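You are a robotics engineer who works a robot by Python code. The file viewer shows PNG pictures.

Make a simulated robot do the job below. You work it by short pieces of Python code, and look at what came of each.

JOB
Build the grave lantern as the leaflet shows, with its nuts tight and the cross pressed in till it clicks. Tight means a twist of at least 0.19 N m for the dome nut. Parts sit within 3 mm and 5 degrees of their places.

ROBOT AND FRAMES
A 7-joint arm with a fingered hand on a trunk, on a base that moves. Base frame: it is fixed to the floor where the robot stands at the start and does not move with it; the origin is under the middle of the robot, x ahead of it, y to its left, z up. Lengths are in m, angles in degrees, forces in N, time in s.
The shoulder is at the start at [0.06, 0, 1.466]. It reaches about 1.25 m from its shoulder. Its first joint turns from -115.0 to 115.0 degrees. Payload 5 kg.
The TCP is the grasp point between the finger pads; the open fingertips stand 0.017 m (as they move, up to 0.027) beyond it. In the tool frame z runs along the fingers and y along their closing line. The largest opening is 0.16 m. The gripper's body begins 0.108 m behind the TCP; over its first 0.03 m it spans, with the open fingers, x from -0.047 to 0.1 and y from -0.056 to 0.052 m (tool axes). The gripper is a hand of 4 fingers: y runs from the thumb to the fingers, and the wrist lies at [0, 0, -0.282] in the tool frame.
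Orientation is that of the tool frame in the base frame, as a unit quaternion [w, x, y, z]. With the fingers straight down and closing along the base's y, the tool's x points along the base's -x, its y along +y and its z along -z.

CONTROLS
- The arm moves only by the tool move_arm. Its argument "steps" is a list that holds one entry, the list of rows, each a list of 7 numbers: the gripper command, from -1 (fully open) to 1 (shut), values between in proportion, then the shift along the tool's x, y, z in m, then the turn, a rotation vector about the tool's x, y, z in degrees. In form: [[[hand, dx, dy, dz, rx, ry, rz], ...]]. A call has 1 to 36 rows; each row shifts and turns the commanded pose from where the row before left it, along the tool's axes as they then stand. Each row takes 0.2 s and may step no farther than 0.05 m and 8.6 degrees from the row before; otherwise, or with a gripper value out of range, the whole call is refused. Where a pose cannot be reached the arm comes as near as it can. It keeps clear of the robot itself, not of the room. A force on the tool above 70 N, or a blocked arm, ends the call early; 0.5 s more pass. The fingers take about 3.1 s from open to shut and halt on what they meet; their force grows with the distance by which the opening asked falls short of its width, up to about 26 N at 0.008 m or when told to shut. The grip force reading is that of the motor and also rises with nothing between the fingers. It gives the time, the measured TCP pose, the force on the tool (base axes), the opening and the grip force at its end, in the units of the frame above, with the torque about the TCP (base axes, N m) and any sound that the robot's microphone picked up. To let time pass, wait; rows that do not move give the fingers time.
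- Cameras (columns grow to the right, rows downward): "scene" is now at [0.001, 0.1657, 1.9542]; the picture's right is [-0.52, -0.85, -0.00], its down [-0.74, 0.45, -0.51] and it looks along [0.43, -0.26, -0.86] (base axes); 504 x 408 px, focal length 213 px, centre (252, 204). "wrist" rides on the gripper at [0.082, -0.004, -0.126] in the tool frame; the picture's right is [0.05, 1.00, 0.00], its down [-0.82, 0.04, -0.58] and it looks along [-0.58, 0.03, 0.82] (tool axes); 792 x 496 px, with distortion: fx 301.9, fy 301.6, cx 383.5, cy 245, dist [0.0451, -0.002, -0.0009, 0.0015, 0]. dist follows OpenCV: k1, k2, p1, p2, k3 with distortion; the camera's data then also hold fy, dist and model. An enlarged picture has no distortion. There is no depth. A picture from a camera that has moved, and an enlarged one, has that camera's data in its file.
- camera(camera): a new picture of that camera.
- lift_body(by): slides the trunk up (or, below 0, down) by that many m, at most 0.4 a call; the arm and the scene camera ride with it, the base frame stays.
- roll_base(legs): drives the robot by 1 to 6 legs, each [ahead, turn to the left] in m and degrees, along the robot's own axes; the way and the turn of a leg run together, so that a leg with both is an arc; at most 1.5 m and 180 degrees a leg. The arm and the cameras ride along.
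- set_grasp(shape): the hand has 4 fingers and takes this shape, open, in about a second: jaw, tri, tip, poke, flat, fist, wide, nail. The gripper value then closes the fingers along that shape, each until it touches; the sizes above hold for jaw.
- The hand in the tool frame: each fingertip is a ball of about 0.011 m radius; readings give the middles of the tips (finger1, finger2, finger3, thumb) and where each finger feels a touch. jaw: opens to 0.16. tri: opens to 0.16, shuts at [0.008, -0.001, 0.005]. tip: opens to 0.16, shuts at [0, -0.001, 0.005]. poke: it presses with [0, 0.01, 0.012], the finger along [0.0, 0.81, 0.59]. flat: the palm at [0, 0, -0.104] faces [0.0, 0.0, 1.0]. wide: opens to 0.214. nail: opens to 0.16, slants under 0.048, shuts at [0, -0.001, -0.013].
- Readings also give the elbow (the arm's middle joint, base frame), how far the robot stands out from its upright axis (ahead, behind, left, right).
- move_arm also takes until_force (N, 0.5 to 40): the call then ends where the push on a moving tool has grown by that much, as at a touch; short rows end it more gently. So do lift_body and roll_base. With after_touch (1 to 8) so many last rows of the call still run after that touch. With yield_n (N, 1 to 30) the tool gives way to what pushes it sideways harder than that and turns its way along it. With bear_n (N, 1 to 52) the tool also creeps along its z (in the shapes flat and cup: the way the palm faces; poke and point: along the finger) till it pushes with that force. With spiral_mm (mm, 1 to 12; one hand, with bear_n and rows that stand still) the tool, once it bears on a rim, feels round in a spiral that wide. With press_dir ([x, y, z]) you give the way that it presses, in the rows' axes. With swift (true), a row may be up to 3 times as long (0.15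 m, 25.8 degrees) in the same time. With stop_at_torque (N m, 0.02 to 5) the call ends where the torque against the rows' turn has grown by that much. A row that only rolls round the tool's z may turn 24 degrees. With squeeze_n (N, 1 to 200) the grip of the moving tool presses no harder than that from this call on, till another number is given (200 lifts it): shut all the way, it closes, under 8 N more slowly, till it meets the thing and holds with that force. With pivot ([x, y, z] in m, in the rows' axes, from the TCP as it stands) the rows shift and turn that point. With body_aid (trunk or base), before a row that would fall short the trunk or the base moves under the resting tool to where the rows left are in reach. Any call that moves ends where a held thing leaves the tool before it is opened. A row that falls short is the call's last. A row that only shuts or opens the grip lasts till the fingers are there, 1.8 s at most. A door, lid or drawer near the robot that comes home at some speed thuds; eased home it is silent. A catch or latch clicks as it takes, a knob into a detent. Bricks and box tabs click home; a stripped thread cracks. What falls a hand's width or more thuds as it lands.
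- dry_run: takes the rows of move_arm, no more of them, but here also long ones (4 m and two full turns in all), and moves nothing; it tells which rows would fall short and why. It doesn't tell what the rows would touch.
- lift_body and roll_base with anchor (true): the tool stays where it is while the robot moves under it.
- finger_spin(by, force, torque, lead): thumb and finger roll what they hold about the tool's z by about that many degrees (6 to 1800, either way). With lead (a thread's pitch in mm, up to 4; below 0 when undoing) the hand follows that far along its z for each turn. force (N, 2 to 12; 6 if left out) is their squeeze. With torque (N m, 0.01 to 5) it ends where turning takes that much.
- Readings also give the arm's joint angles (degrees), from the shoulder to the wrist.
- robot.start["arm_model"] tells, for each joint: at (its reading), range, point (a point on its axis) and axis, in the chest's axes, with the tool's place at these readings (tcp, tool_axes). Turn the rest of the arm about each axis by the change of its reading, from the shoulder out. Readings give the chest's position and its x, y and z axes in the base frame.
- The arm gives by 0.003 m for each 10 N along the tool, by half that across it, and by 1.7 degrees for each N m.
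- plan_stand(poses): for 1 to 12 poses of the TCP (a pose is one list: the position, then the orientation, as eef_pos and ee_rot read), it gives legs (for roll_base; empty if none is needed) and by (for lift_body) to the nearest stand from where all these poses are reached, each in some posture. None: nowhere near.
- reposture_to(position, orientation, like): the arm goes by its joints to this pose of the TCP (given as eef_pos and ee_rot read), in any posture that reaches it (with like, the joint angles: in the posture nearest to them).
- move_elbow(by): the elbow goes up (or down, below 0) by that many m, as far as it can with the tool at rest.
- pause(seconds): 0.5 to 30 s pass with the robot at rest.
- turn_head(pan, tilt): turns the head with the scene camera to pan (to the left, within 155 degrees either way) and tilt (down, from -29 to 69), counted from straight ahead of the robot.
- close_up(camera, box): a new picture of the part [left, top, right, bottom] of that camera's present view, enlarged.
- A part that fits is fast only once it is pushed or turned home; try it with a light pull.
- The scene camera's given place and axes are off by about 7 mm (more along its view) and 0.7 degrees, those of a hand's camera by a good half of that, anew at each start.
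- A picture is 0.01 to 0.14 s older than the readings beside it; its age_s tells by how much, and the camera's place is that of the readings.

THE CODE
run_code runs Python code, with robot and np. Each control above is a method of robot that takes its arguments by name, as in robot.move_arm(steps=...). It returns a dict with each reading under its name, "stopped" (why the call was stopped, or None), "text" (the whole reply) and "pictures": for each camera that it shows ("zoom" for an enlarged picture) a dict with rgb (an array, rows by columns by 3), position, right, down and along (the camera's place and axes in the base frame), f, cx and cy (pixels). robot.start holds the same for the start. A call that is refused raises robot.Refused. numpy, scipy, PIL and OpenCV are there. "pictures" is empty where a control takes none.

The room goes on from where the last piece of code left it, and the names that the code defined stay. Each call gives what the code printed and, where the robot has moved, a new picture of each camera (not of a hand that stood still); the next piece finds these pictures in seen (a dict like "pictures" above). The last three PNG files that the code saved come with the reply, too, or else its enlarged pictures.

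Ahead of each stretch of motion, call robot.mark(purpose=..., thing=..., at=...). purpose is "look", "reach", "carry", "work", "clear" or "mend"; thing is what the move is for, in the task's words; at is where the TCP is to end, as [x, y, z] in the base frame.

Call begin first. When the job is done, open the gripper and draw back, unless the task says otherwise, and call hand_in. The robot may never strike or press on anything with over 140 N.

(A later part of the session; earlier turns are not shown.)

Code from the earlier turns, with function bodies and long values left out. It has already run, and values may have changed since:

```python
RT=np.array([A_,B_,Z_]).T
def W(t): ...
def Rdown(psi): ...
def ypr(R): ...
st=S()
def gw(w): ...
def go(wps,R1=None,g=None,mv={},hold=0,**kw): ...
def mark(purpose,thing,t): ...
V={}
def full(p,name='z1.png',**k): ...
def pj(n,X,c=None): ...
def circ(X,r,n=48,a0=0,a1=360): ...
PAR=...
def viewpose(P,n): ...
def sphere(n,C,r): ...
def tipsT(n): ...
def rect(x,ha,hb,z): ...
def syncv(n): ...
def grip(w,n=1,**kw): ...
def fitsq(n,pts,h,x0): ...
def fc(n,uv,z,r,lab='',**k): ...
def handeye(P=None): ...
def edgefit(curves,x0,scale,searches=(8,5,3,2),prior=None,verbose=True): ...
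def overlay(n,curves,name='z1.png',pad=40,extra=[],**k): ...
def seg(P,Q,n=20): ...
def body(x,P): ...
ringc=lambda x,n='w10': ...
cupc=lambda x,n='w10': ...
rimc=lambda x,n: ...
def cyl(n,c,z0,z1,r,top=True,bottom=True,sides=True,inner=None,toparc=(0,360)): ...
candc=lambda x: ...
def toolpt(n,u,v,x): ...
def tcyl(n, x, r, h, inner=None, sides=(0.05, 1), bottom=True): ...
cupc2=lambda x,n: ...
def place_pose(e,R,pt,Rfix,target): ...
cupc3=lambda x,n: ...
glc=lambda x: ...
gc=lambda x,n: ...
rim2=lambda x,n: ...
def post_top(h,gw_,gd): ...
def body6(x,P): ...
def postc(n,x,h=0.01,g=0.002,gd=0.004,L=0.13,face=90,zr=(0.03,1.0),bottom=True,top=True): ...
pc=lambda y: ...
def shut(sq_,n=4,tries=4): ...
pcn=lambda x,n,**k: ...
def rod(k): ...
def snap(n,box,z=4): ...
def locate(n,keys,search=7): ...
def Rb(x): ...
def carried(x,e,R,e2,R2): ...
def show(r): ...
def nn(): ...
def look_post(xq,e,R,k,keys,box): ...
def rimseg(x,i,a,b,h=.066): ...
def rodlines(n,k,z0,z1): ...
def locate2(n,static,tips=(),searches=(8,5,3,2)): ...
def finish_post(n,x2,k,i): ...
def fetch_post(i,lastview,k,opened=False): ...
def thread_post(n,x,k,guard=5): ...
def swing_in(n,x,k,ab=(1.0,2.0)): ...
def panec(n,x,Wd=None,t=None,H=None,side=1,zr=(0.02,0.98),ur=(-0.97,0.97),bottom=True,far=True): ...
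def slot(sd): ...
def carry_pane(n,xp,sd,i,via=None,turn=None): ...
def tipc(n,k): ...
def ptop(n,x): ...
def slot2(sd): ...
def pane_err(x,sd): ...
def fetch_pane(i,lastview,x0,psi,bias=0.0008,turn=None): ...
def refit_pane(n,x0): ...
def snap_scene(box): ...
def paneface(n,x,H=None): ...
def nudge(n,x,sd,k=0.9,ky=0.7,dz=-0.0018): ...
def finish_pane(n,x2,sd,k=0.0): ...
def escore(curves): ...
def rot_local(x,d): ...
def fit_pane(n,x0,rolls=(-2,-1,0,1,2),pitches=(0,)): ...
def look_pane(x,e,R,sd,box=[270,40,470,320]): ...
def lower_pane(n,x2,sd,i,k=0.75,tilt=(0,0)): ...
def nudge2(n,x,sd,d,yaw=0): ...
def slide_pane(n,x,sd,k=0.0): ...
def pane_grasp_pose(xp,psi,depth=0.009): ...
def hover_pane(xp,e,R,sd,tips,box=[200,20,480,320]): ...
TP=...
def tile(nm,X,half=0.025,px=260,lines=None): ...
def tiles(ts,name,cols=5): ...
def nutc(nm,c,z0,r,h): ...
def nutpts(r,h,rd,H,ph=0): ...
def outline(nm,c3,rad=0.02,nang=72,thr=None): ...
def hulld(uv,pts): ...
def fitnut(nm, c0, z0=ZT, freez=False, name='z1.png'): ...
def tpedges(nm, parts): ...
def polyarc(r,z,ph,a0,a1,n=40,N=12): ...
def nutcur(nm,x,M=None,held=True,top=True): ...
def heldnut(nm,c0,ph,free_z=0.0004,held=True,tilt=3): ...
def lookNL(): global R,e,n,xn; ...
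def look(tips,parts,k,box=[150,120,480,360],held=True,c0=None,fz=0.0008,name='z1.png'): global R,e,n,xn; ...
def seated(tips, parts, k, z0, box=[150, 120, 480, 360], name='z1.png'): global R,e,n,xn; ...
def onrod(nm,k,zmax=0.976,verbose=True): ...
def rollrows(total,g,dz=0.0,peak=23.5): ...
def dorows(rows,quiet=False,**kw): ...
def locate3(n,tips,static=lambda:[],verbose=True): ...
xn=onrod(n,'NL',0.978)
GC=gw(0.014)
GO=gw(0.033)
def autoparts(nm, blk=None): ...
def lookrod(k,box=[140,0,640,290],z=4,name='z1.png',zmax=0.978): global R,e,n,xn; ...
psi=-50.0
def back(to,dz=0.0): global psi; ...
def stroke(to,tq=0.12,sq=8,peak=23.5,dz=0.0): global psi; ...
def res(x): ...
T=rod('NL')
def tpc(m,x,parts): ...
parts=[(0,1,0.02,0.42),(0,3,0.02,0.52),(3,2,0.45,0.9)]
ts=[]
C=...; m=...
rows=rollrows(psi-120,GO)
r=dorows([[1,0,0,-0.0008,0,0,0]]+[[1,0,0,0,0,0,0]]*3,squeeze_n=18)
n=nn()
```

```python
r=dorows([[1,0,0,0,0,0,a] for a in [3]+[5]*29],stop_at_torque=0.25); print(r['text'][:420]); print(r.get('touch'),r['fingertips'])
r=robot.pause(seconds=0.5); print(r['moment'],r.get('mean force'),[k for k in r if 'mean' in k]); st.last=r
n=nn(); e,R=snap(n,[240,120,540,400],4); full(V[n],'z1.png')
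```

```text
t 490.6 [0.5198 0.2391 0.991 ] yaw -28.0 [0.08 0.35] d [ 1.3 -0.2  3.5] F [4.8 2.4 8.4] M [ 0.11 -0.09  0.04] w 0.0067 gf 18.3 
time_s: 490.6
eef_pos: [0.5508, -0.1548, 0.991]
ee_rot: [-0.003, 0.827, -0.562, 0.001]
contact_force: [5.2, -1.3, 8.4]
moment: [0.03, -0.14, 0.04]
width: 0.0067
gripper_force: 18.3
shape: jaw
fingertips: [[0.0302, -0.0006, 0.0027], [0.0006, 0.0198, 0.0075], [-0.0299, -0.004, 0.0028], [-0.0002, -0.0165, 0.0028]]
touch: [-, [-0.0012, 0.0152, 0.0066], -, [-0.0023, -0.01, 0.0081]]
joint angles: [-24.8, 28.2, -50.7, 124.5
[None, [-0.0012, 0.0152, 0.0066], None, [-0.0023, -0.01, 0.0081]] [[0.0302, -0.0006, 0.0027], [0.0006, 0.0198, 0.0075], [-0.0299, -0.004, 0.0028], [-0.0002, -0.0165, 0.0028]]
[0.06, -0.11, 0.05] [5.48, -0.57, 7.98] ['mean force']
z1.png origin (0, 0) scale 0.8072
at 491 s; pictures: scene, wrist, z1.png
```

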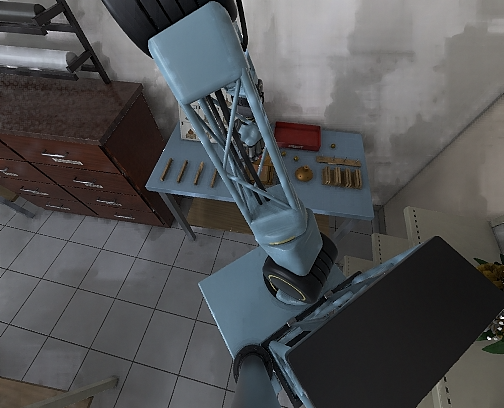

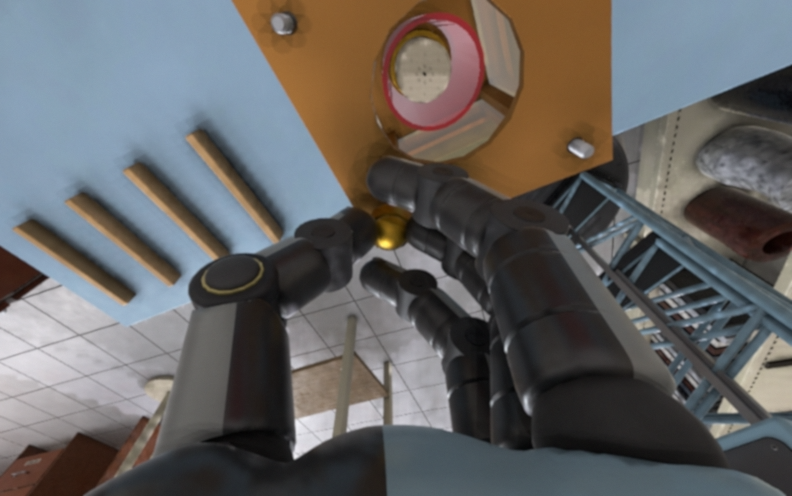

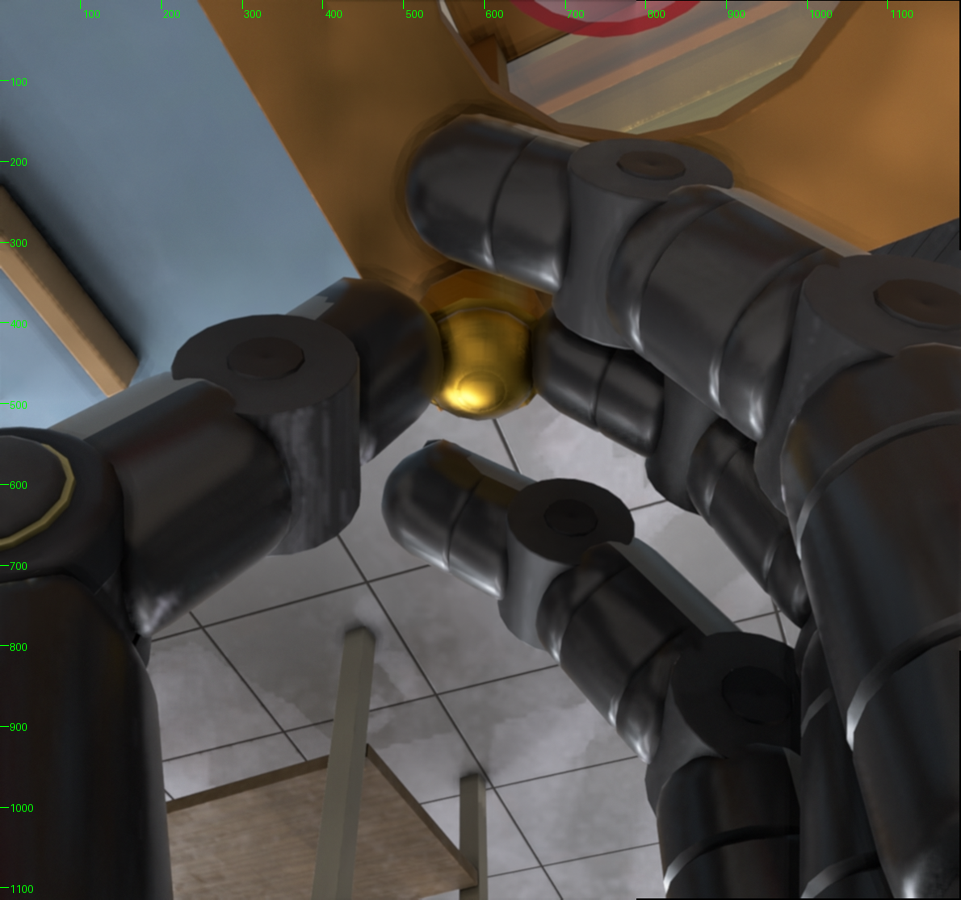

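```python
psi=-28
r=dorows([[GO,0,0,0,0,0,0]]*2); print(r.get('touch'),r.get('mean force'))
def lookNL2(name='z1.png'):
    global n,e,R,xn
    n=nn(); e,R=snap(n,[230,0,640,290],5)
    locate3(n,['FL','NR'],verbose=False); e,R=V[n]['_tcp']; xn=onrod(n,'NL')
    tile(n,xn[:3]+[0,0,0.01],half=0.028,px=600,lines=[pj(n,P) for _,P in nutcur(n,xn)]).save(name)
lookNL2()
r=dorows([[GC,0,0,0,0,0,0]]*3,squeeze_n=14); print(r.get('touch'),r['fingertips'],r.get('mean force'))
r=dorows([[GC,0,0,0,0,0,5]]*3,stop_at_torque=0.25); psi-=15; print(r.get('touch'),r['fingertips'],r['moment'])
lookNL2('z2.png')
```

```text
t 493.8 [0.5213 0.239  0.9928] yaw -28.0 [0.2  0.25] d [ 2.8 -0.2  5.3] F [0.4 0.3 0.4] M [-0.01  0.01  0.01] w 0.0335 gf 0.0 
None [-0.27, -0.61, 1.59]
w115 tcp [0.5211 0.2393 0.993 ] (np.float64(-28.05), array([0.21, 0.27])) in hand [-0.0027  0.0021  0.0207] over plate 4.38 phase 17.2 tilt [-0.0438 -0.0271] off [-0.0007 -0.1976]
t 496.0 [0.5209 0.2387 0.9932] yaw -28.0 [0.2  0.25] d [ 2.4 -0.6  5.7] F [ 1.3 -0.1  3.9] M [ 0.03  0.03 -0.03] w 0.0147 gf 4.9 
[None, [-0.0023, 0.0145, 0.0099], None, [-0.0031, -0.0104, 0.0092]] [[0.0301, 0.0168, 0.0055], [-0.0002, 0.0224, 0.0068], [-0.0292, 0.0145, 0.0057], [-0.0003, -0.0179, 0.0033]] [-0.12, -0.55, 1.12]
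t 497.0 [0.5189 0.2399 0.9907] yaw -42.79 [-0.11  0.  ] d [0.4 0.6 3.2] F [2.7 2.4 5.1] M [ 0.02 -0.02 -0.02] w 0.0159 gf 7.8 
[None, [0.0009, 0.014, 0.0074], None, [-0.0011, -0.0098, 0.0067]] [[0.0302, 0.0156, 0.0052], [-0.0002, 0.0224, 0.0068], [-0.0292, 0.0145, 0.0057], [-0.0003, -0.0199, 0.004]] [0.0, -0.03, -0.02]
w116 tcp [0.5185 0.2394 0.9904] (np.float64(-42.85), array([-0.15,  0.05])) in hand [-0.0001  0.001   0.0181] over plate 4.39 phase 17.5 tilt [-0.0425 -0.0496] off [-0.003  -0.2166]
at 497 s; pictures: scene, wrist, z1.png, z2.png
```

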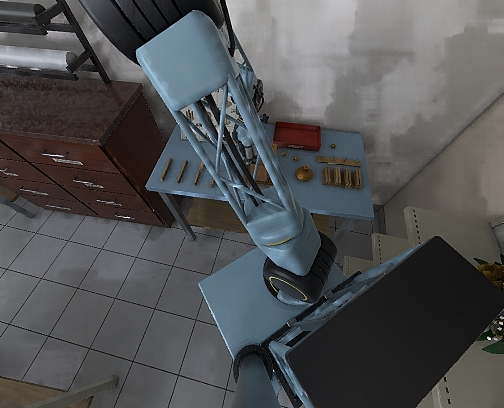

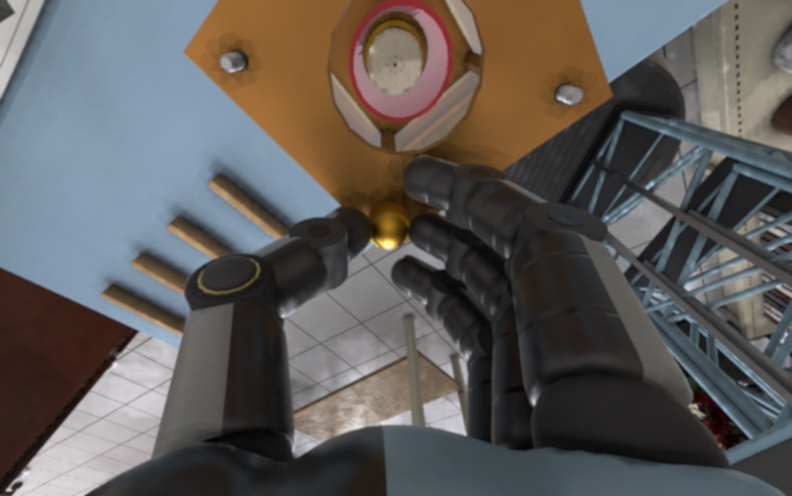

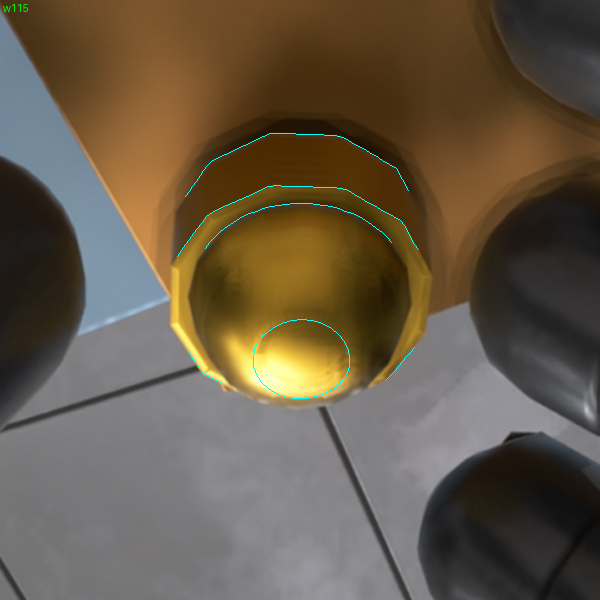

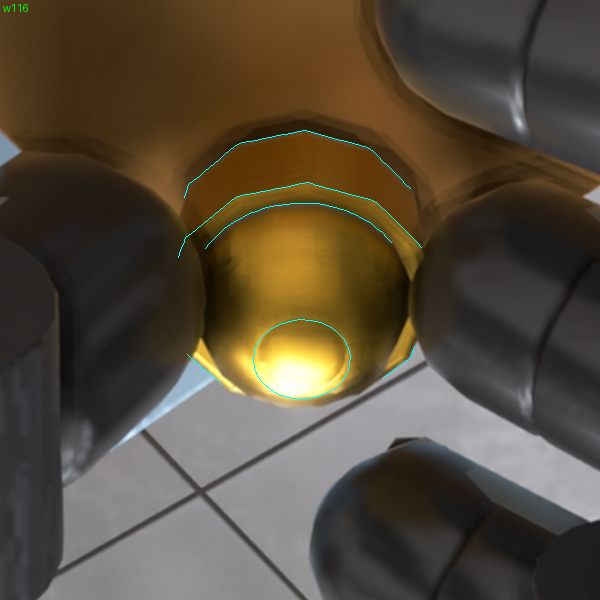

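```python
ts=[]
for m in ['w96','w106','w108','w110','w113','w114','w116','w112']:
    if m not in V: continue
    e_,R_=V[m]['_tcp']; tp=tipsT(m)
    try:
        t=tile(m,e_+R_@np.array([0,0,0.006]),half=0.04,px=330,lines=[sphere(m,tp[i],0.011) for i in (1,3)])
        ts.append(t); rd=V[m]['read']; print(m,rd['time_s'],rd['fingertips'][1],rd['fingertips'][3],rd['moment'],rd['gripper_force'])
    except Exception as ex: print(m,ex)
tiles(ts,'z1.png',4)
for L in st.log[-16:]: print(L['time_s'],L['width'],L['gripper_force'],L['moment'],L['contact_force'],L.get('sound'),[k for k in L if 'sound' in k or 'heard' in k])
```

```text
w96 386.5 [-0.0001, 0.0198, 0.006] [-0.0001, -0.0218, 0.003] [0.03, -0.02, -0.03] 8.3
w106 435.3 [-0.0005, 0.0212, 0.0077] [-0.0002, -0.0202, 0.0039] [0.04, 0.01, 0.0] 6.8
w108 456.3 [0.0001, 0.0192, 0.0076] [0.0005, -0.0186, 0.0044] [0.0, -0.01, 0.01] 7.0
w110 476.9 [-0.0001, 0.0226, 0.0061] [-0.0004, -0.0205, 0.0029] [-0.02, -0.01, 0.07] 8.2
w113 482.8 [-0.0001, 0.0217, 0.0059] [0.0005, -0.0229, 0.0048] [-0.01, 0.01, -0.01] 17.7
w114 491.1 [0.0006, 0.0198, 0.0075] [-0.0002, -0.0165, 0.0028] [0.06, -0.11, 0.05] 18.5
w116 497.0 [-0.0002, 0.0224, 0.0068] [-0.0003, -0.0199, 0.004] [0.0, -0.03, -0.02] 7.8
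432.9 0.0172 8.3 [-0.01, 0.01, 0.02] [-3.4, -0.5, -0.5] None []
435.3 0.0164 6.8 [0.04, 0.01, 0.0] [0.9, 2.3, -1.1] None []
440.5 0.0321 0.0 [0.0, -0.02, 0.01] [-0.3, 0.6, 0.1] None []
445.5 0.0189 8.1 [0.01, 0.02, 0.0] [1.0, 0.1, -0.5] None []
450.9 0.0333 0.2 [-0.06, 0.01, -0.01] [-1.0, -0.4, -0.3] None []
456.3 0.0159 7.0 [0.0, -0.01, 0.01] [1.6, -2.1, -0.5] None []
461.7 0.0331 0.0 [-0.01, 0.03, -0.03] [-0.5, -0.2, 1.0] None []
466.8 0.0167 8.3 [-0.04, -0.01, 0.08] [0.3, 0.6, 3.1] None []
472.1 0.0343 0.0 [0.03, -0.01, 0.01] [0.5, 0.1, -0.9] None []
476.9 0.0196 8.2 [-0.02, -0.01, 0.07] [0.0, 0.2, 4.6] None []
480.9 0.0333 0.1 [-0.02, -0.12, -0.01] [-0.1, -0.5, 3.0] None []
482.8 0.0126 17.7 [-0.01, 0.01, -0.01] [0.0, -0.9, -0.4] None []
490.6 0.0067 18.3 [0.03, -0.14, 0.04] [5.2, -1.3, 8.4] None []
493.8 0.0335 0.0 [0.0, 0.01, 0.01] [0.5, 0.0, 0.4] None []
496.0 0.0147 4.9 [0.04, 0.0, -0.03] [0.9, -0.9, 3.9] None []
497.0 0.0159 7.8 [0.0, -0.03, -0.02] [3.6, 0.1, 5.1] None []
at 497 s; pictures: z1.png
```

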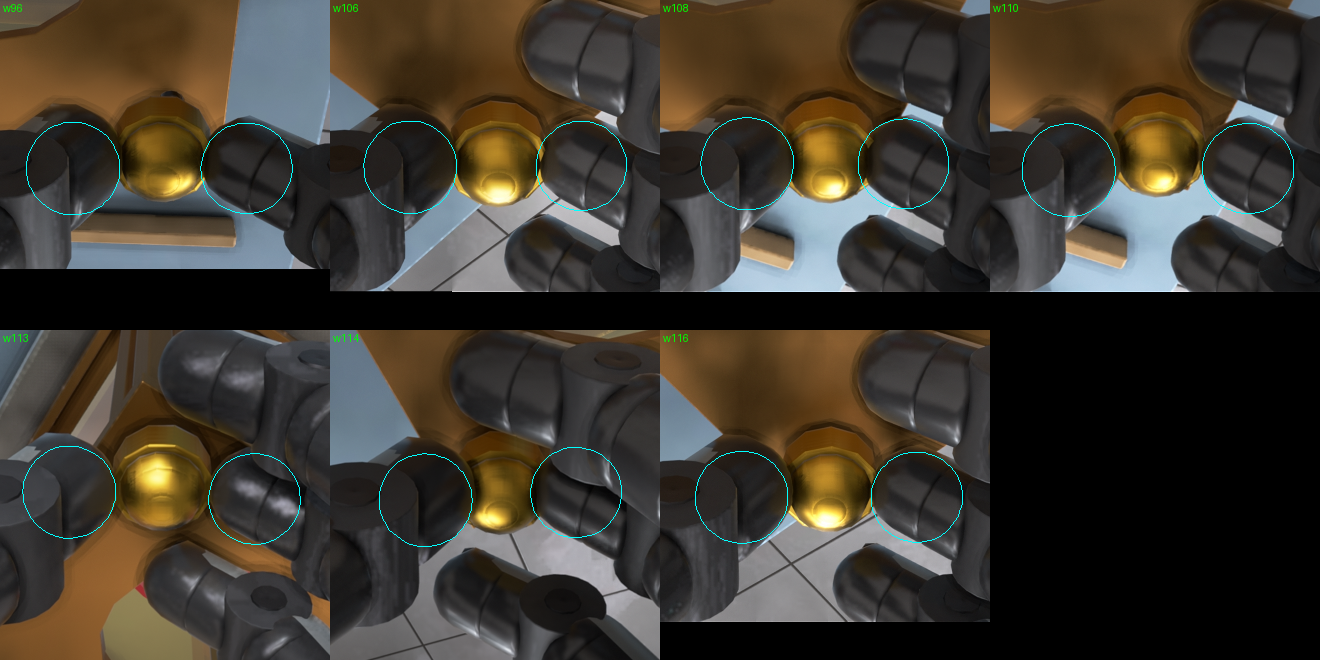

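```python
mark('mend','dome nut',np.r_[T[:2],TP[2]+0.020])
syncv(n)
r=dorows([[GO,0,0,0,0,0,0]],quiet=True)
r=go([[T[0],T[1],1.014]],Rdown(psi),gw(0.036),v=0.012,ease=False)
r=robot.set_grasp(shape='tip'); st.last=r; st.g=-1.0
r=dorows(rollrows(psi-250,gw(0.034))); psi=250
n=nn(); e,R=snap(n,[130,0,520,280],4); S,tips=autoparts(n); TP[[0,1,3]]=0.5674,0.188,-0.23
S,tips=autoparts(n); (e,R),C=locate3(n,tips,static=lambda:S); print(tips,(e-T)*1000); overlay(n,C,'z1.png')
syncv(n)
r=go([[T[0],T[1],TP[2]+0.025]],Rdown(psi),v=0.012,ease=False)
r=go([[T[0],T[1],TP[2]+0.018]],Rdown(psi),v=0.0012,ease=False,mv=dict(until_force=2)); print(r.get('touch'))
lookrod('NL',box=[130,0,520,280],name='z2.png')
```

```text
t 500.3 [0.518  0.2384 1.0128] yaw -42.95 [-0.01 -0.34] d [ 0.3 -0.6 -1.2] F [0.8 0.6 0.1] M [ 0.01  0.02 -0.01] w 0.0364 gf 0.1 
t 504.8 [0.5172 0.2382 1.012 ] yaw -109.69 [ 0.09 -0.48] d [-0.5 -0.8 -2. ] F [-0.  -0.4  0.4] M [0.   0.01 0.02] w 0.0352 gf 0.0 
loc [ 0.1665  0.7805 -0.2648 -0.1951  0.0191 -0.0162]
['NR'] [-0.3931 -0.5893 30.6747]
z1.png origin (0, 0) scale 0.9719
t 505.6 [0.5179 0.2381 0.9929] yaw -110.53 [0.07 0.09] d [ 0.1 -0.9  0. ] F [ 0.5 -0.3 -0.1] M [-0.02  0.02  0.01] w 0.0352 gf 0.0 
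t 507.2 [0.5174 0.2381 0.9886] yaw -110.53 [0.13 0.19] d [-0.4 -0.9  2.7] F [-0.8 -0.6  2.4] M [-0.04 -0.14 -0.03] w 0.0351 gf 0.0 
None
loc [ 0.8257  0.9046  0.0983 -0.035   0.0081  0.0358]
tcp-rod mm [ 0.9 -0.5] tcp over plate 20.4 ['NR']
w118 tcp [0.5186 0.2385 0.9883] (np.float64(-110.48), array([0.12, 0.14])) in hand [-0.0001  0.001   0.0183] over plate 2.1 phase 5.0 tilt [-0.6003  1.7939] off [ 0.0004 -0.0003]
z2.png origin (0, 0) scale 0.8885
at 507 s; pictures: scene, wrist, z1.png, z2.png
```

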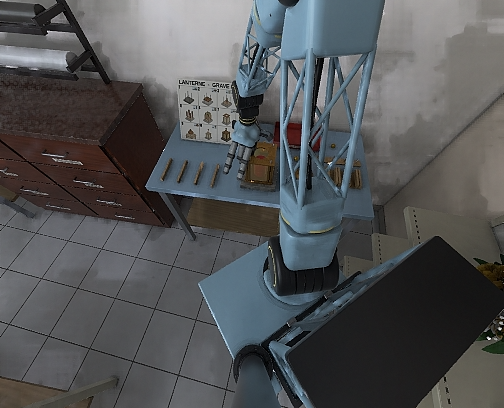

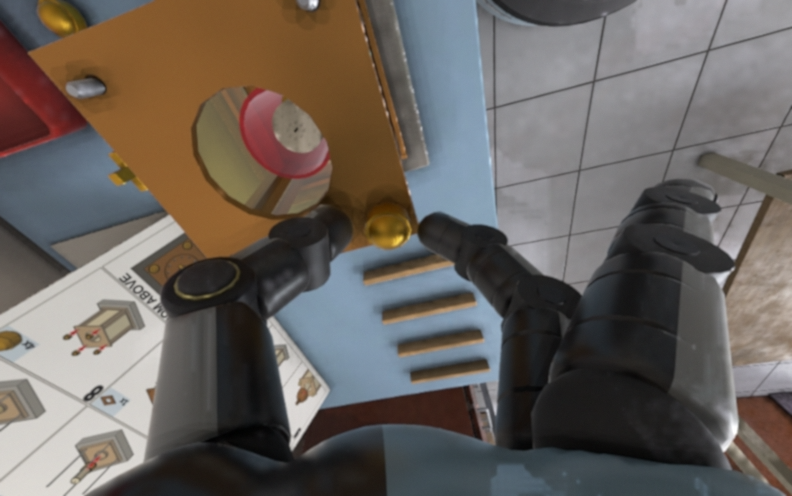

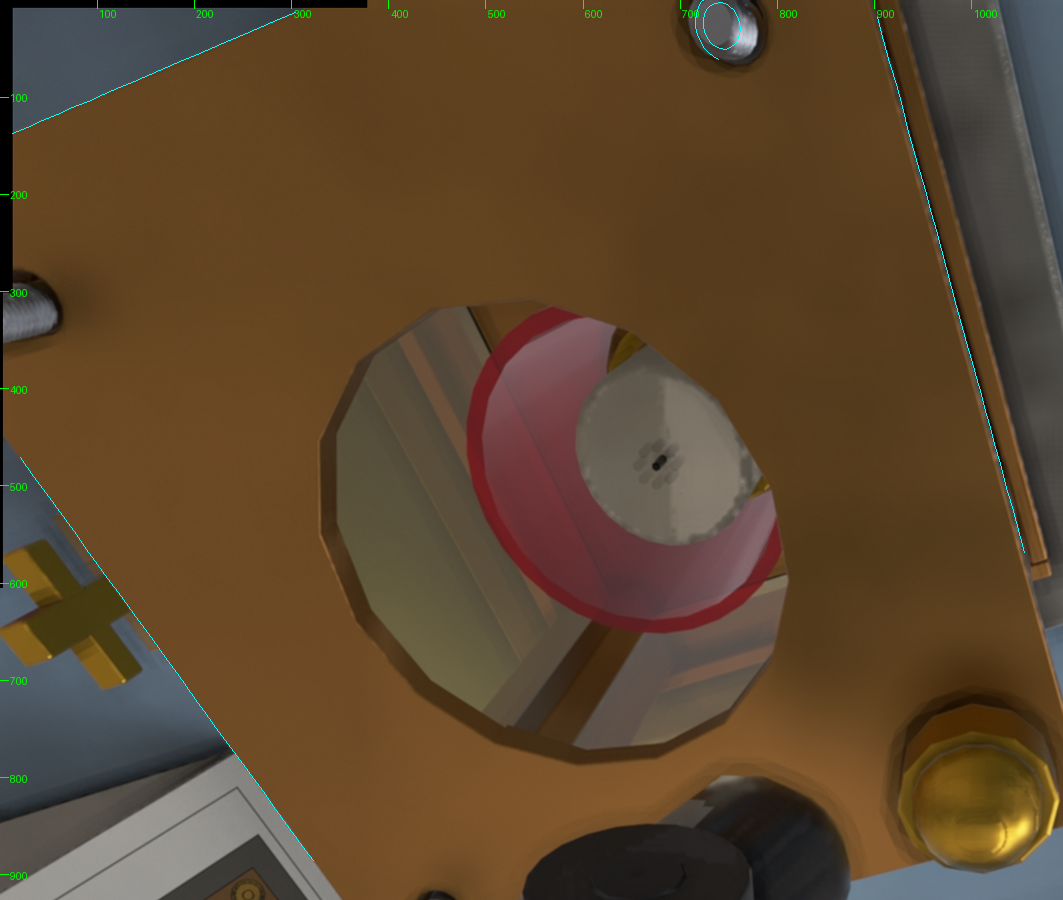

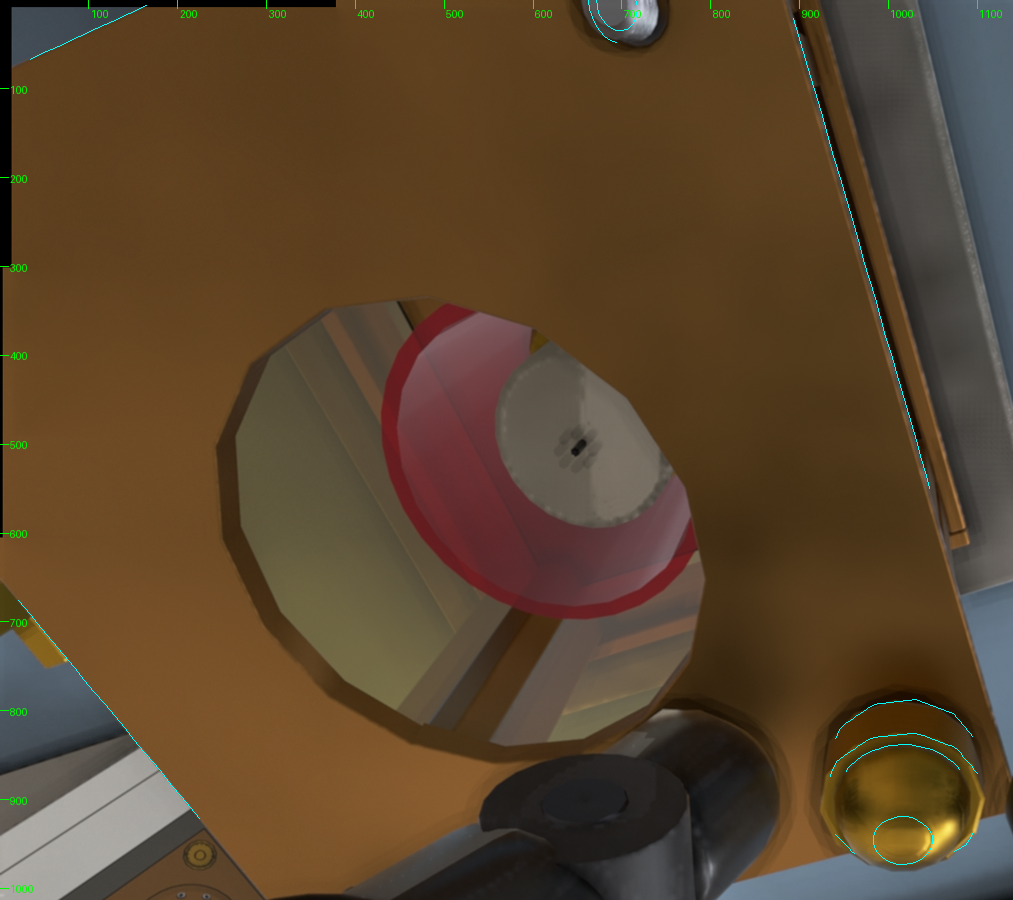

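```python
def phase(m,c0=None,name=None,k='NL'):
    T_=rod(k); c0=np.r_[T_[:2],TP[2]+0.004] if c0 is None else c0
    best=max((escore(nutcur(m,np.r_[c0+[da,db,0],0,0,ph])),da,db,ph) for da in np.arange(-.0016,.00161,.0004) for db in np.arange(-.0016,.00161,.0004) for ph in range(0,30,5))
    x=edgefit(lambda x: nutcur(m,x),np.r_[c0+[best[1],best[2],0],0,0,best[3]],[.001]*3+[1]*3,searches=(3,2,2),prior=[.002,.002,.0005,.3,.3,10],verbose=False)
    e_,R_=V[m]['_tcp']; print(m,'phase',round(x[5]%30,1),'in hand',np.round(R_.T@(x[:3]-e_)*1000,1))
    return x,tile(m,x[:3]+[0,0,0.01],half=0.022,px=400,lines=[pj(m,P) for _,P in nutcur(m,x)])
n=nn(); e,R=snap(n,[320,170,452,270],6)
tiles([phase(m)[1] for m in ('w115','w116','w113','w117','w118',n)],'z1.png',3)
```

```text
w115 phase 17.3 in hand [-2.9  2.1 20.9]
w116 phase 17.4 in hand [-0.5  1.1 18.8]
w113 phase 18.4 in hand [ 1.4 -0.7 16.5]
w117 phase 17.6 in hand [-0.6 -0.5 39.3]
w118 phase 17.7 in hand [ 0.4  0.5 16.8]
w119 phase 17.5 in hand [ 0.4  0.3 16.5]
at 507 s; pictures: z1.png
```

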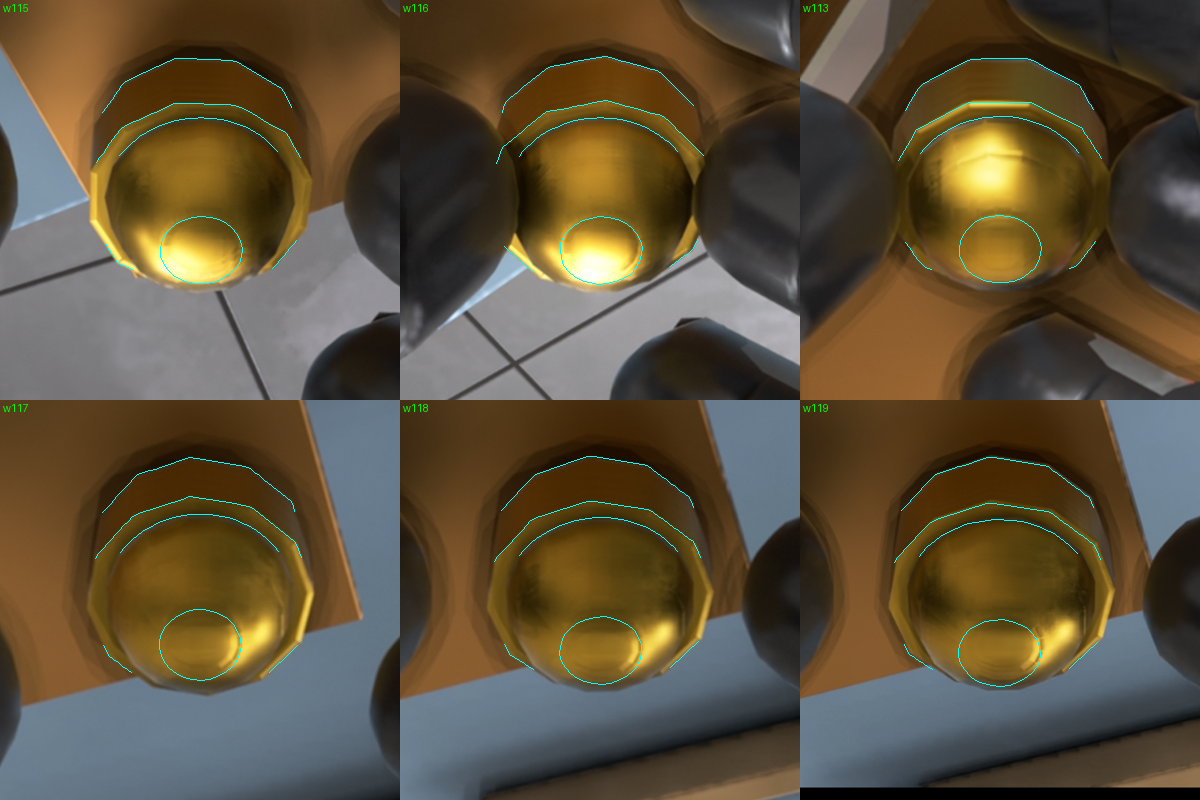

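```python
mark('work','dome nut',np.r_[T[:2],TP[2]+0.020])
r=dorows([[1,0,0,0,0,0,0]]*4,squeeze_n=200); print(r.get('touch'),r['fingertips'],r.get('mean force'),r['moment'])
for i in range(3):
    r=dorows([[1,0,0,0,0,0,3]]*3,stop_at_torque=0.26-max(0,st.last['moment'][2])*(i>0)); print(r.get('touch'),r['fingertips'][1],r['fingertips'][3],r['moment'])
    n=nn(); e,R=snap(n,[320,170,452,270],6); x,t=phase(n); t.save('z%d.png'%(i+1))
    if r['stopped'] or r['moment'][2]>0.2: break
```

```text
t 509.3 [0.5185 0.2413 0.9878] yaw -110.42 [0.04 0.25] d [0.8 2.3 1.9] F [2.9 3.7 2.8] M [-0.05 -0.04 -0.01] w 0.0172 gf 26.2 
[None, [0.0007, 0.0126, 0.0047], None, [0.002, -0.011, 0.004]] [[0.0302, 0.11, -0.0031], [-0.0002, 0.0169, 0.0052], [-0.0308, 0.1093, -0.0013], [-0.0001, -0.0169, 0.0021]] [1.92, 0.54, 4.72] [-0.06, 0.0, -0.01]
t 510.5 [0.5195 0.2416 0.9882] yaw -119.32 [0.11 0.5 ] d [1.8 2.6 2.3] F [4.4 9.4 3. ] M [ 0.02 -0.07  0.06] w 0.0161 gf 26.1 
[None, [0.0013, 0.0113, 0.0064], None, [0.0023, -0.0113, 0.0039]] [-0.0002, 0.0162, 0.0058] [0.0001, -0.0156, 0.0016] [-0.03, -0.06, 0.06]
w120 phase 17.0 in hand [ 4.3  0.5 16.7]
t 511.6 [0.5203 0.2426 0.9881] yaw -127.89 [0.23 0.41] d [2.6 3.6 2.2] F [10.1  9.9  3.4] M [ 0.02 -0.07  0.24] w 0.0161 gf 25.7 
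[None, [0.0011, 0.0115, 0.0044], None, [0.0019, -0.0108, 0.0039]] [0.0003, 0.0156, 0.0049] [0.0001, -0.0156, 0.0016] [-0.03, -0.06, 0.24]
w121 phase 17.2 in hand [ 6.2  0.5 15.6]
at 512 s; pictures: scene, wrist, z1.png, z2.png
```

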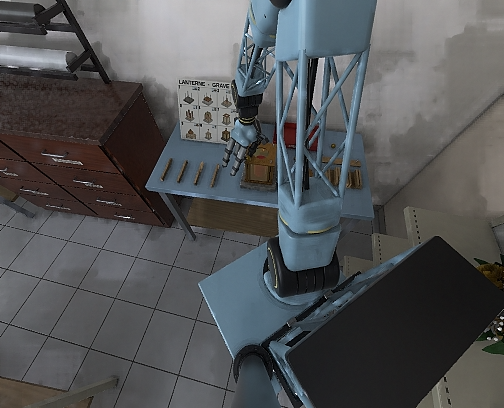

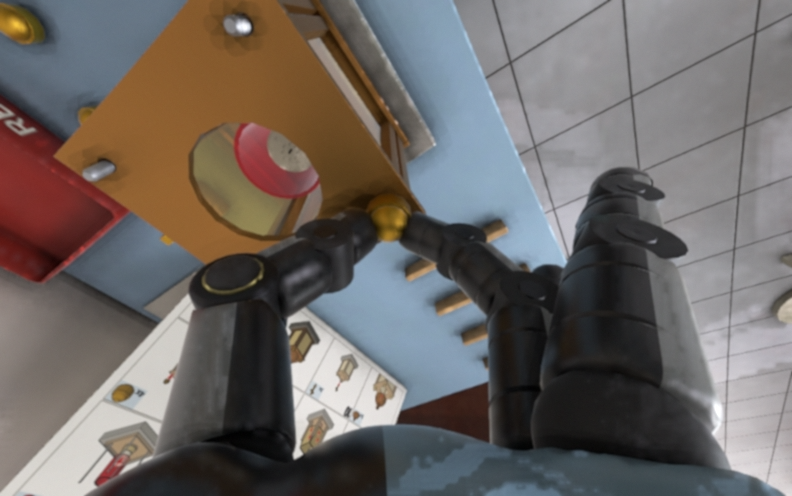

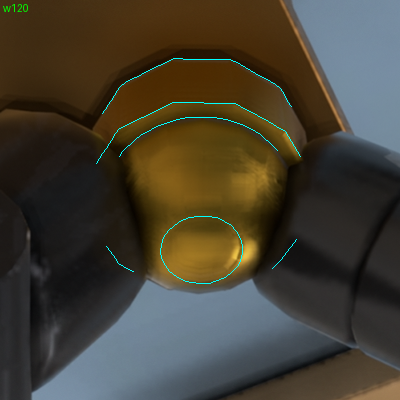

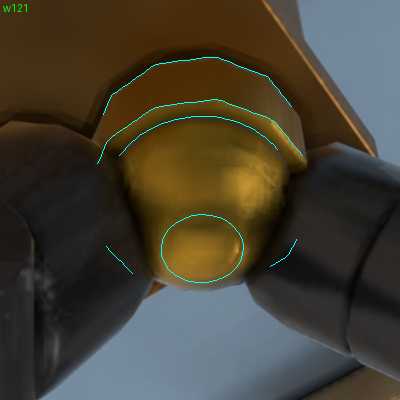

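```python
r=robot.camera(camera='wrist'); print({k:r[k] for k in r if k in ('moment','contact_force','time_s')})
r=dorows([[gw(0.04),0,0,0,0,0,0]]*2); print(r.get('touch'),r.get('mean force'),r['fingertips'])
psi=232
n=nn(); e,R=snap(n,[40,0,480,290],4); print(e,ypr(RT@R))
full(V[n],'z1.png',lines=[pj(n,rect(TP,.066,.066,TP[2]))]+[pj(n,circ(rod(k),.002)) for k in ('FR','NR')])
x,t=phase(n); t.save('z2.png')
```

```text
{}
t 514.8 [0.5213 0.2454 0.9903] yaw -127.67 [0.47 0.5 ] d [3.6 6.4 4.4] F [-0.2 -0.1  0.5] M [ 0.04  0.05 -0.01] w 0.0398 gf 0.1 
None [0.33, 0.01, 1.31] [[0.0299, 0.1219, -0.0119], [0.0004, 0.0308, 0.0055], [-0.0301, 0.1227, -0.0117], [-0.0002, -0.0327, 0.0037]]
[0.5217 0.2456 0.991 ] (np.float64(-127.76), array([0.43, 0.48]))
z1.png origin (0, 0) scale 0.6399
w122 phase 17.2 in hand [ 9.5 -0.5 18.9]
at 515 s; pictures: scene, wrist, z1.png, z2.png
```

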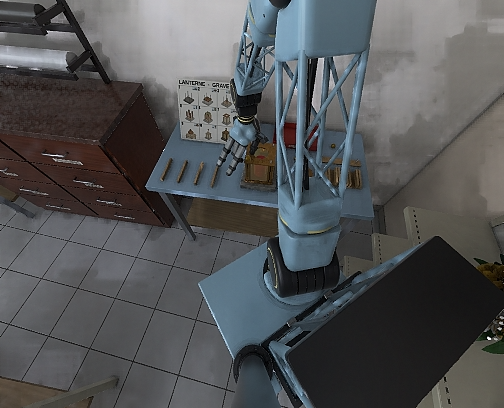

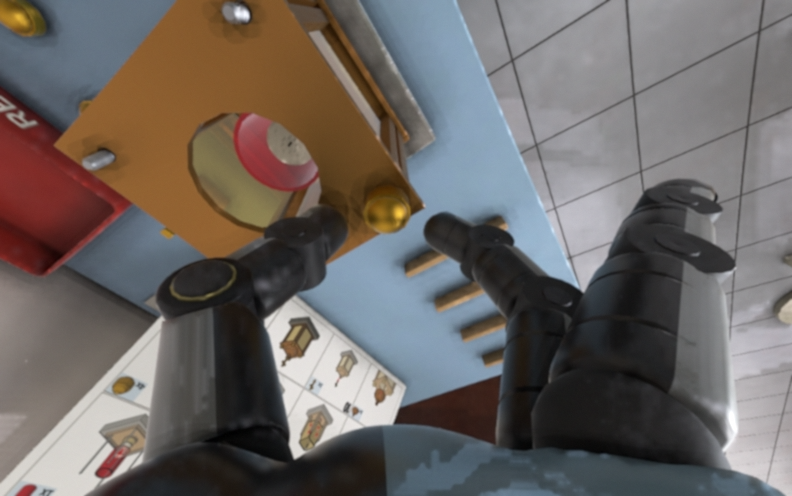

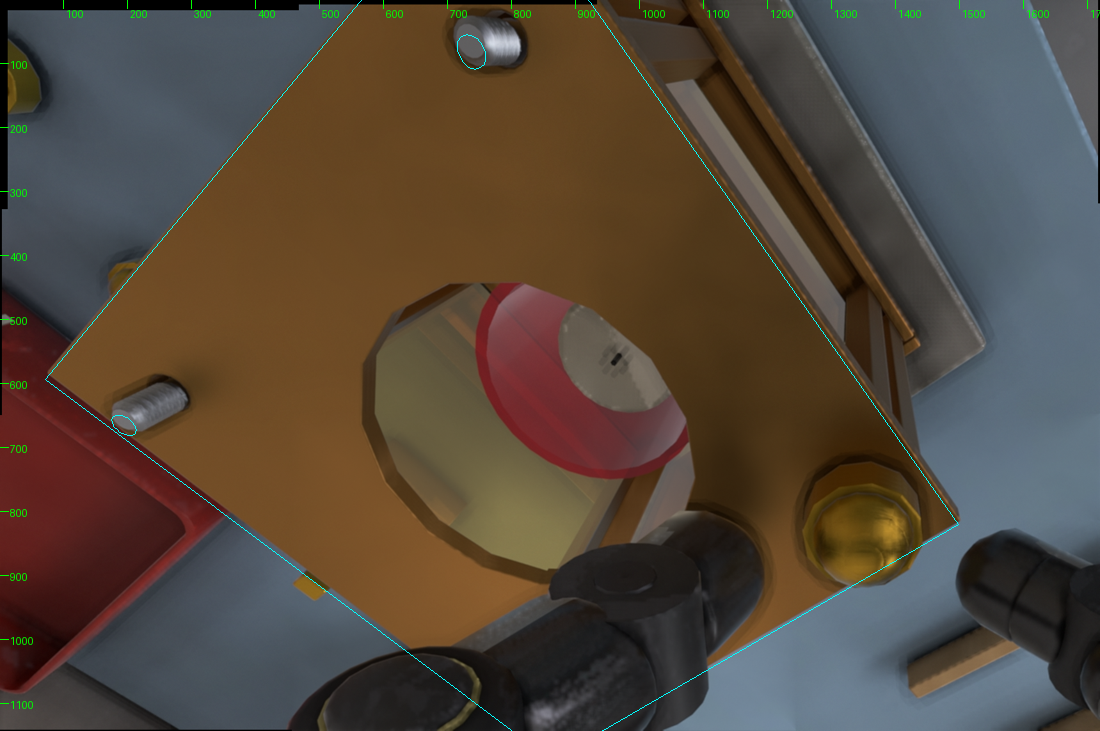

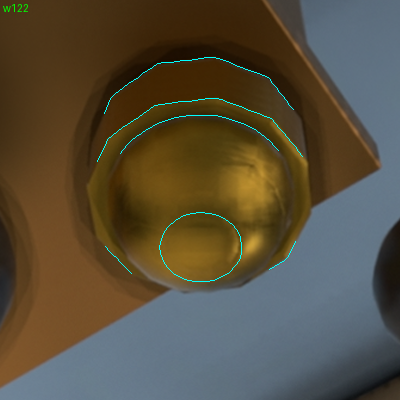

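```python
(e,R),C=locate3(n,['FR','NR'],static=lambda: tpedges(n,[(1,2,0.05,0.7),(0,1,0.55,0.95)])); x,t=phase(n); print(x[:3]-T, e-T)
syncv(n); psi=ypr(st.R)[0]%360
r=go([[x[0]+(0*x[0]),x[1],TP[2]+0.021]],Rdown(psi),gw(0.034),v=0.004,nmin=3,ease=False); print(r.get('touch'))
n=nn(); e,R=snap(n,[40,0,480,290],4)
(e,R),C=locate3(n,['FR','NR'],static=lambda: tpedges(n,[(1,2,0.05,0.7),(0,1,0.65,0.95)])); x,t=phase(n); print(x[:3]-T, e-T, e[2]-TP[2]); overlay(n,C+nutcur(n,x),'z1.png')
```

```text
loc [ 0.6968  0.2374  0.4175  0.022  -0.0287  0.1497]
w122 phase 17.5 in hand [ 9.5 -0.5 18.9]
[-0.0006 -0.0008 -0.008 ] [0.0046 0.0069 0.011 ]
t 515.9 [0.5121 0.2298 0.9874] yaw -128.46 [-0.4  -0.25] d [-5.  -8.4 -1.5] F [-1.3 -3.5 11.6] M [-0.26 -0.27 -0.07] w 0.0341 gf 0.0 
None
loc [ 1.6875  0.0899 -2.1975  0.0321 -0.7234 -0.0979]
w123 phase 17.4 in hand [-9.   1.5 15.2]
[ 0.0005 -0.0006 -0.0101] [-0.004  -0.0085  0.0051] 0.01762662933031478
z1.png origin (131, 231) scale 0.816
at 516 s; pictures: scene, wrist, z1.png
```

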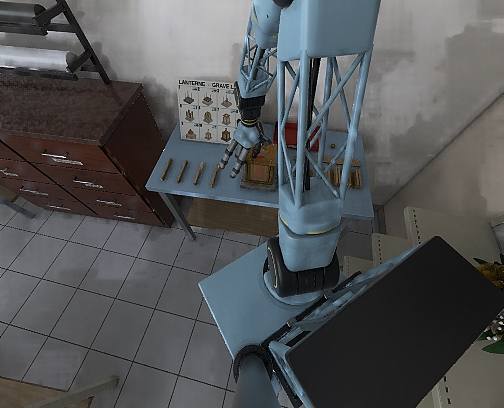

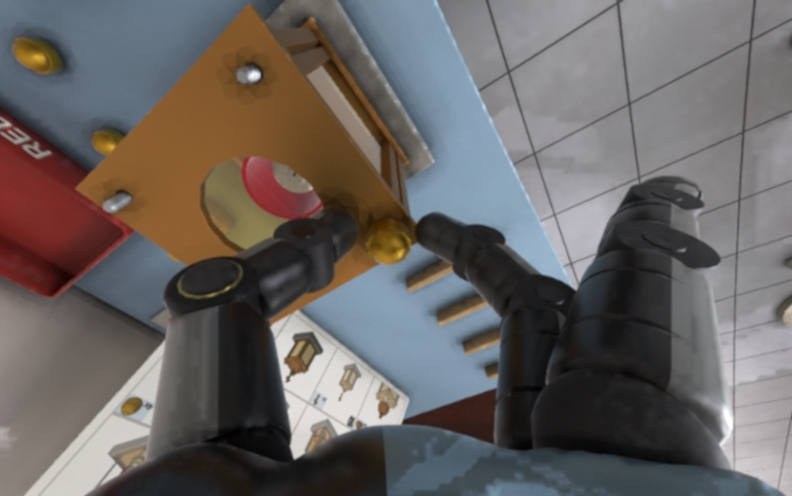

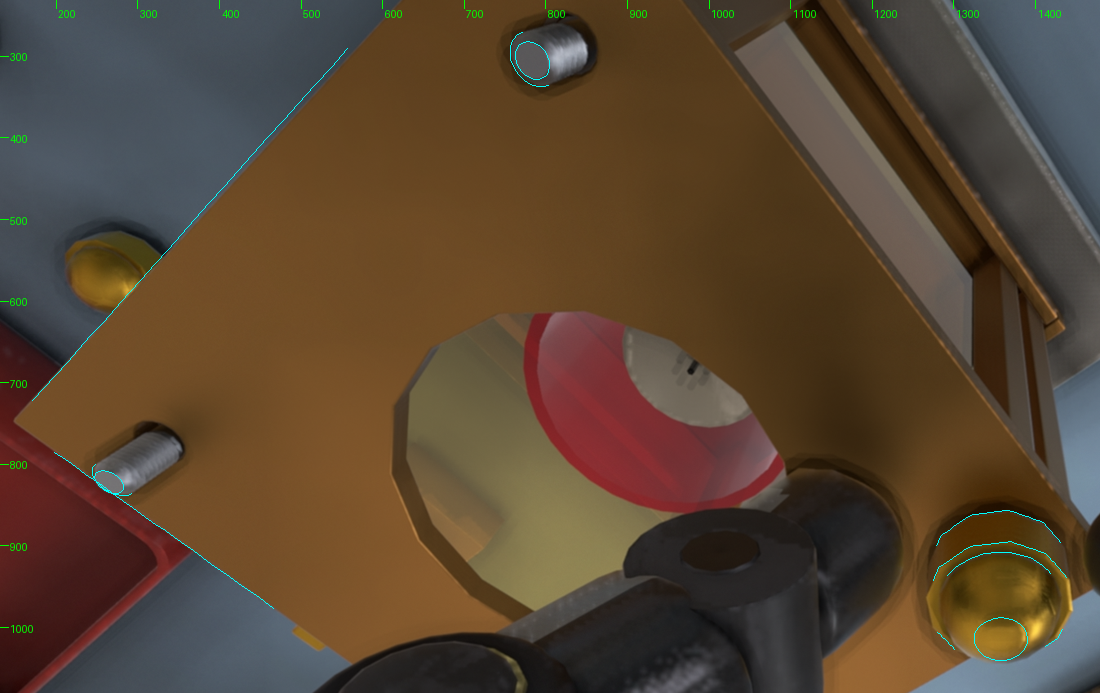

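```python
mark('mend','dome nut',np.r_[T[:2],TP[2]+0.021])
st.p=W([0.5127,0.2306,0.9834])
r=go([[0.5135,0.232,TP[2]+0.0225],[T[0],T[1]-0.0004,TP[2]+0.0215]],v=0.006,nmin=3,ease=False,blend=0.003); print(r.get('touch'))
n=nn(); e,R=snap(n,[40,0,480,290],4)
(e,R),C=locate3(n,['FR','NR']); x,t=phase(n); print(x[:3]-T, e-T, e[2]-TP[2]); overlay(n,C+nutcur(n,x)+tpedges(n,[(1,2,0.05,0.7),(0,1,0.65,0.95),(2,3,0.3,0.9)]),'z1.png')
```

```text
t 517.0 [0.5166 0.2391 0.9896] yaw -128.46 [-0.73 -0.09] d [-1.1  0.5  0.2] F [0.2 0.3 0.5] M [ 0.01 -0.02  0.  ] w 0.0346 gf 0.0 
None
loc [ 0.8749  1.3202  0.5585 -0.0105  0.0093 -0.1377]
w124 phase 17.7 in hand [ 1.2 -1.1 17.7]
[-0.     -0.0002 -0.0084] [0.0001 0.0014 0.0093] 0.021871841412637982
z1.png origin (76, 101) scale 0.7824
at 517 s; pictures: scene, wrist, z1.png
```

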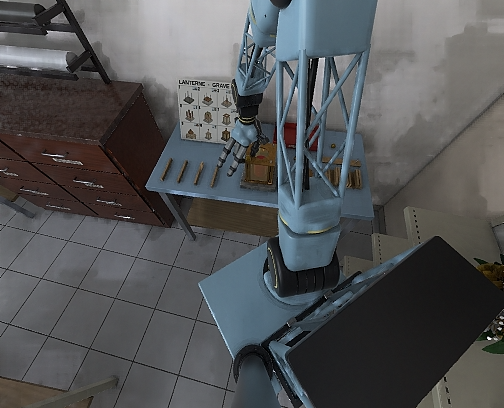

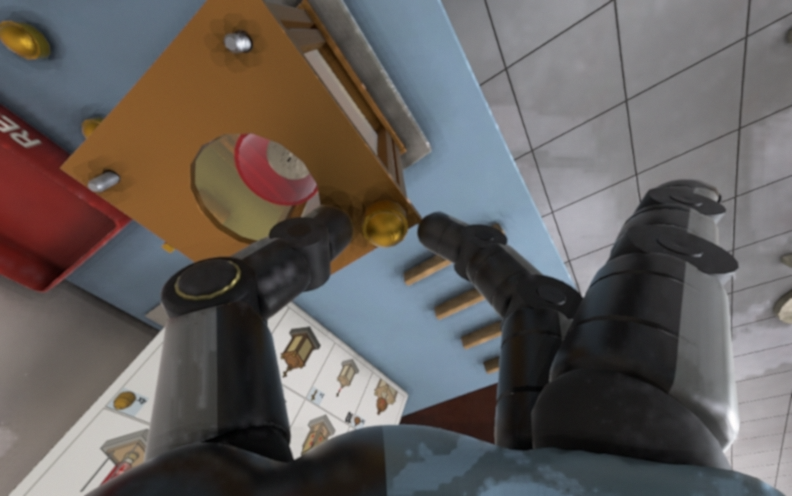

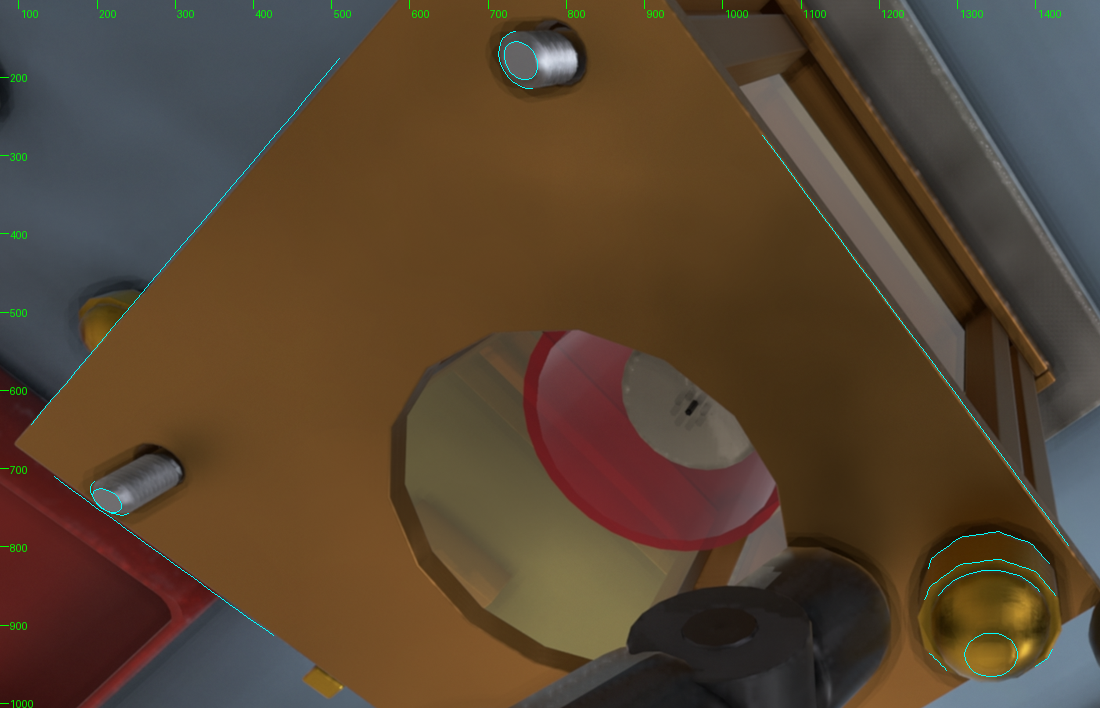

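```python
mark('work','dome nut',np.r_[T[:2],TP[2]+0.0207])
r=dorows([[gw(0.034),0.0005,0,0.0005,0,0,0]]*2)
n=nn(); e,R=snap(n,[320,170,452,270],6); x,t=phase(n)
r=robot.finger_spin(by=45,force=12,torque=0.26,lead=1); st.last=r; show(r); print(r['text'][:300]); print(r['stopped'])
n=nn(); e,R=snap(n,[320,170,452,270],6); x,t=phase(n); t.save('z1.png')
```

```text
t 517.6 [0.5165 0.2372 0.9888] yaw -128.46 [-0.65 -0.01] d [-0.6 -0.6  0.4] F [-0.1  0.2  0.2] M [ 0.04 -0.06  0.02] w 0.0346 gf 0.2 
w125 phase 25.3 in hand [ 0.6 -0.8 16. ]
t 531.8 [0.5172 0.2395 0.9898] yaw -147.17 [-0.62 -0.32] d [0.1 1.7 1.4] F [0.3 0.5 0.5] M [-0.02 -0.02  0.01] w 0.0229 gf 0.1 
   extra {'fingers rolled': 45.0, 'strokes': 2}
time_s: 531.8
eef_pos: [0.5491, -0.1528, 0.9898]
ee_rot: [-0.006, 0.066, 0.998, 0.001]
contact_force: [0.5, 0.2, 0.5]
mean force: [-0.04, -0.26, 0.69]
moment: [-0.03, 0.0, 0.01]
width: 0.0229
gripper_force: 0.1
shape: tip
fingertips: [[0.0297, 0.096, 0.0039], [0.0005, 0.0213, 0.0061], [-0.0304, 0.09
None
w126 phase 20.0 in hand [ 0.9 -1.3 18. ]
at 532 s; pictures: scene, wrist, z1.png
```

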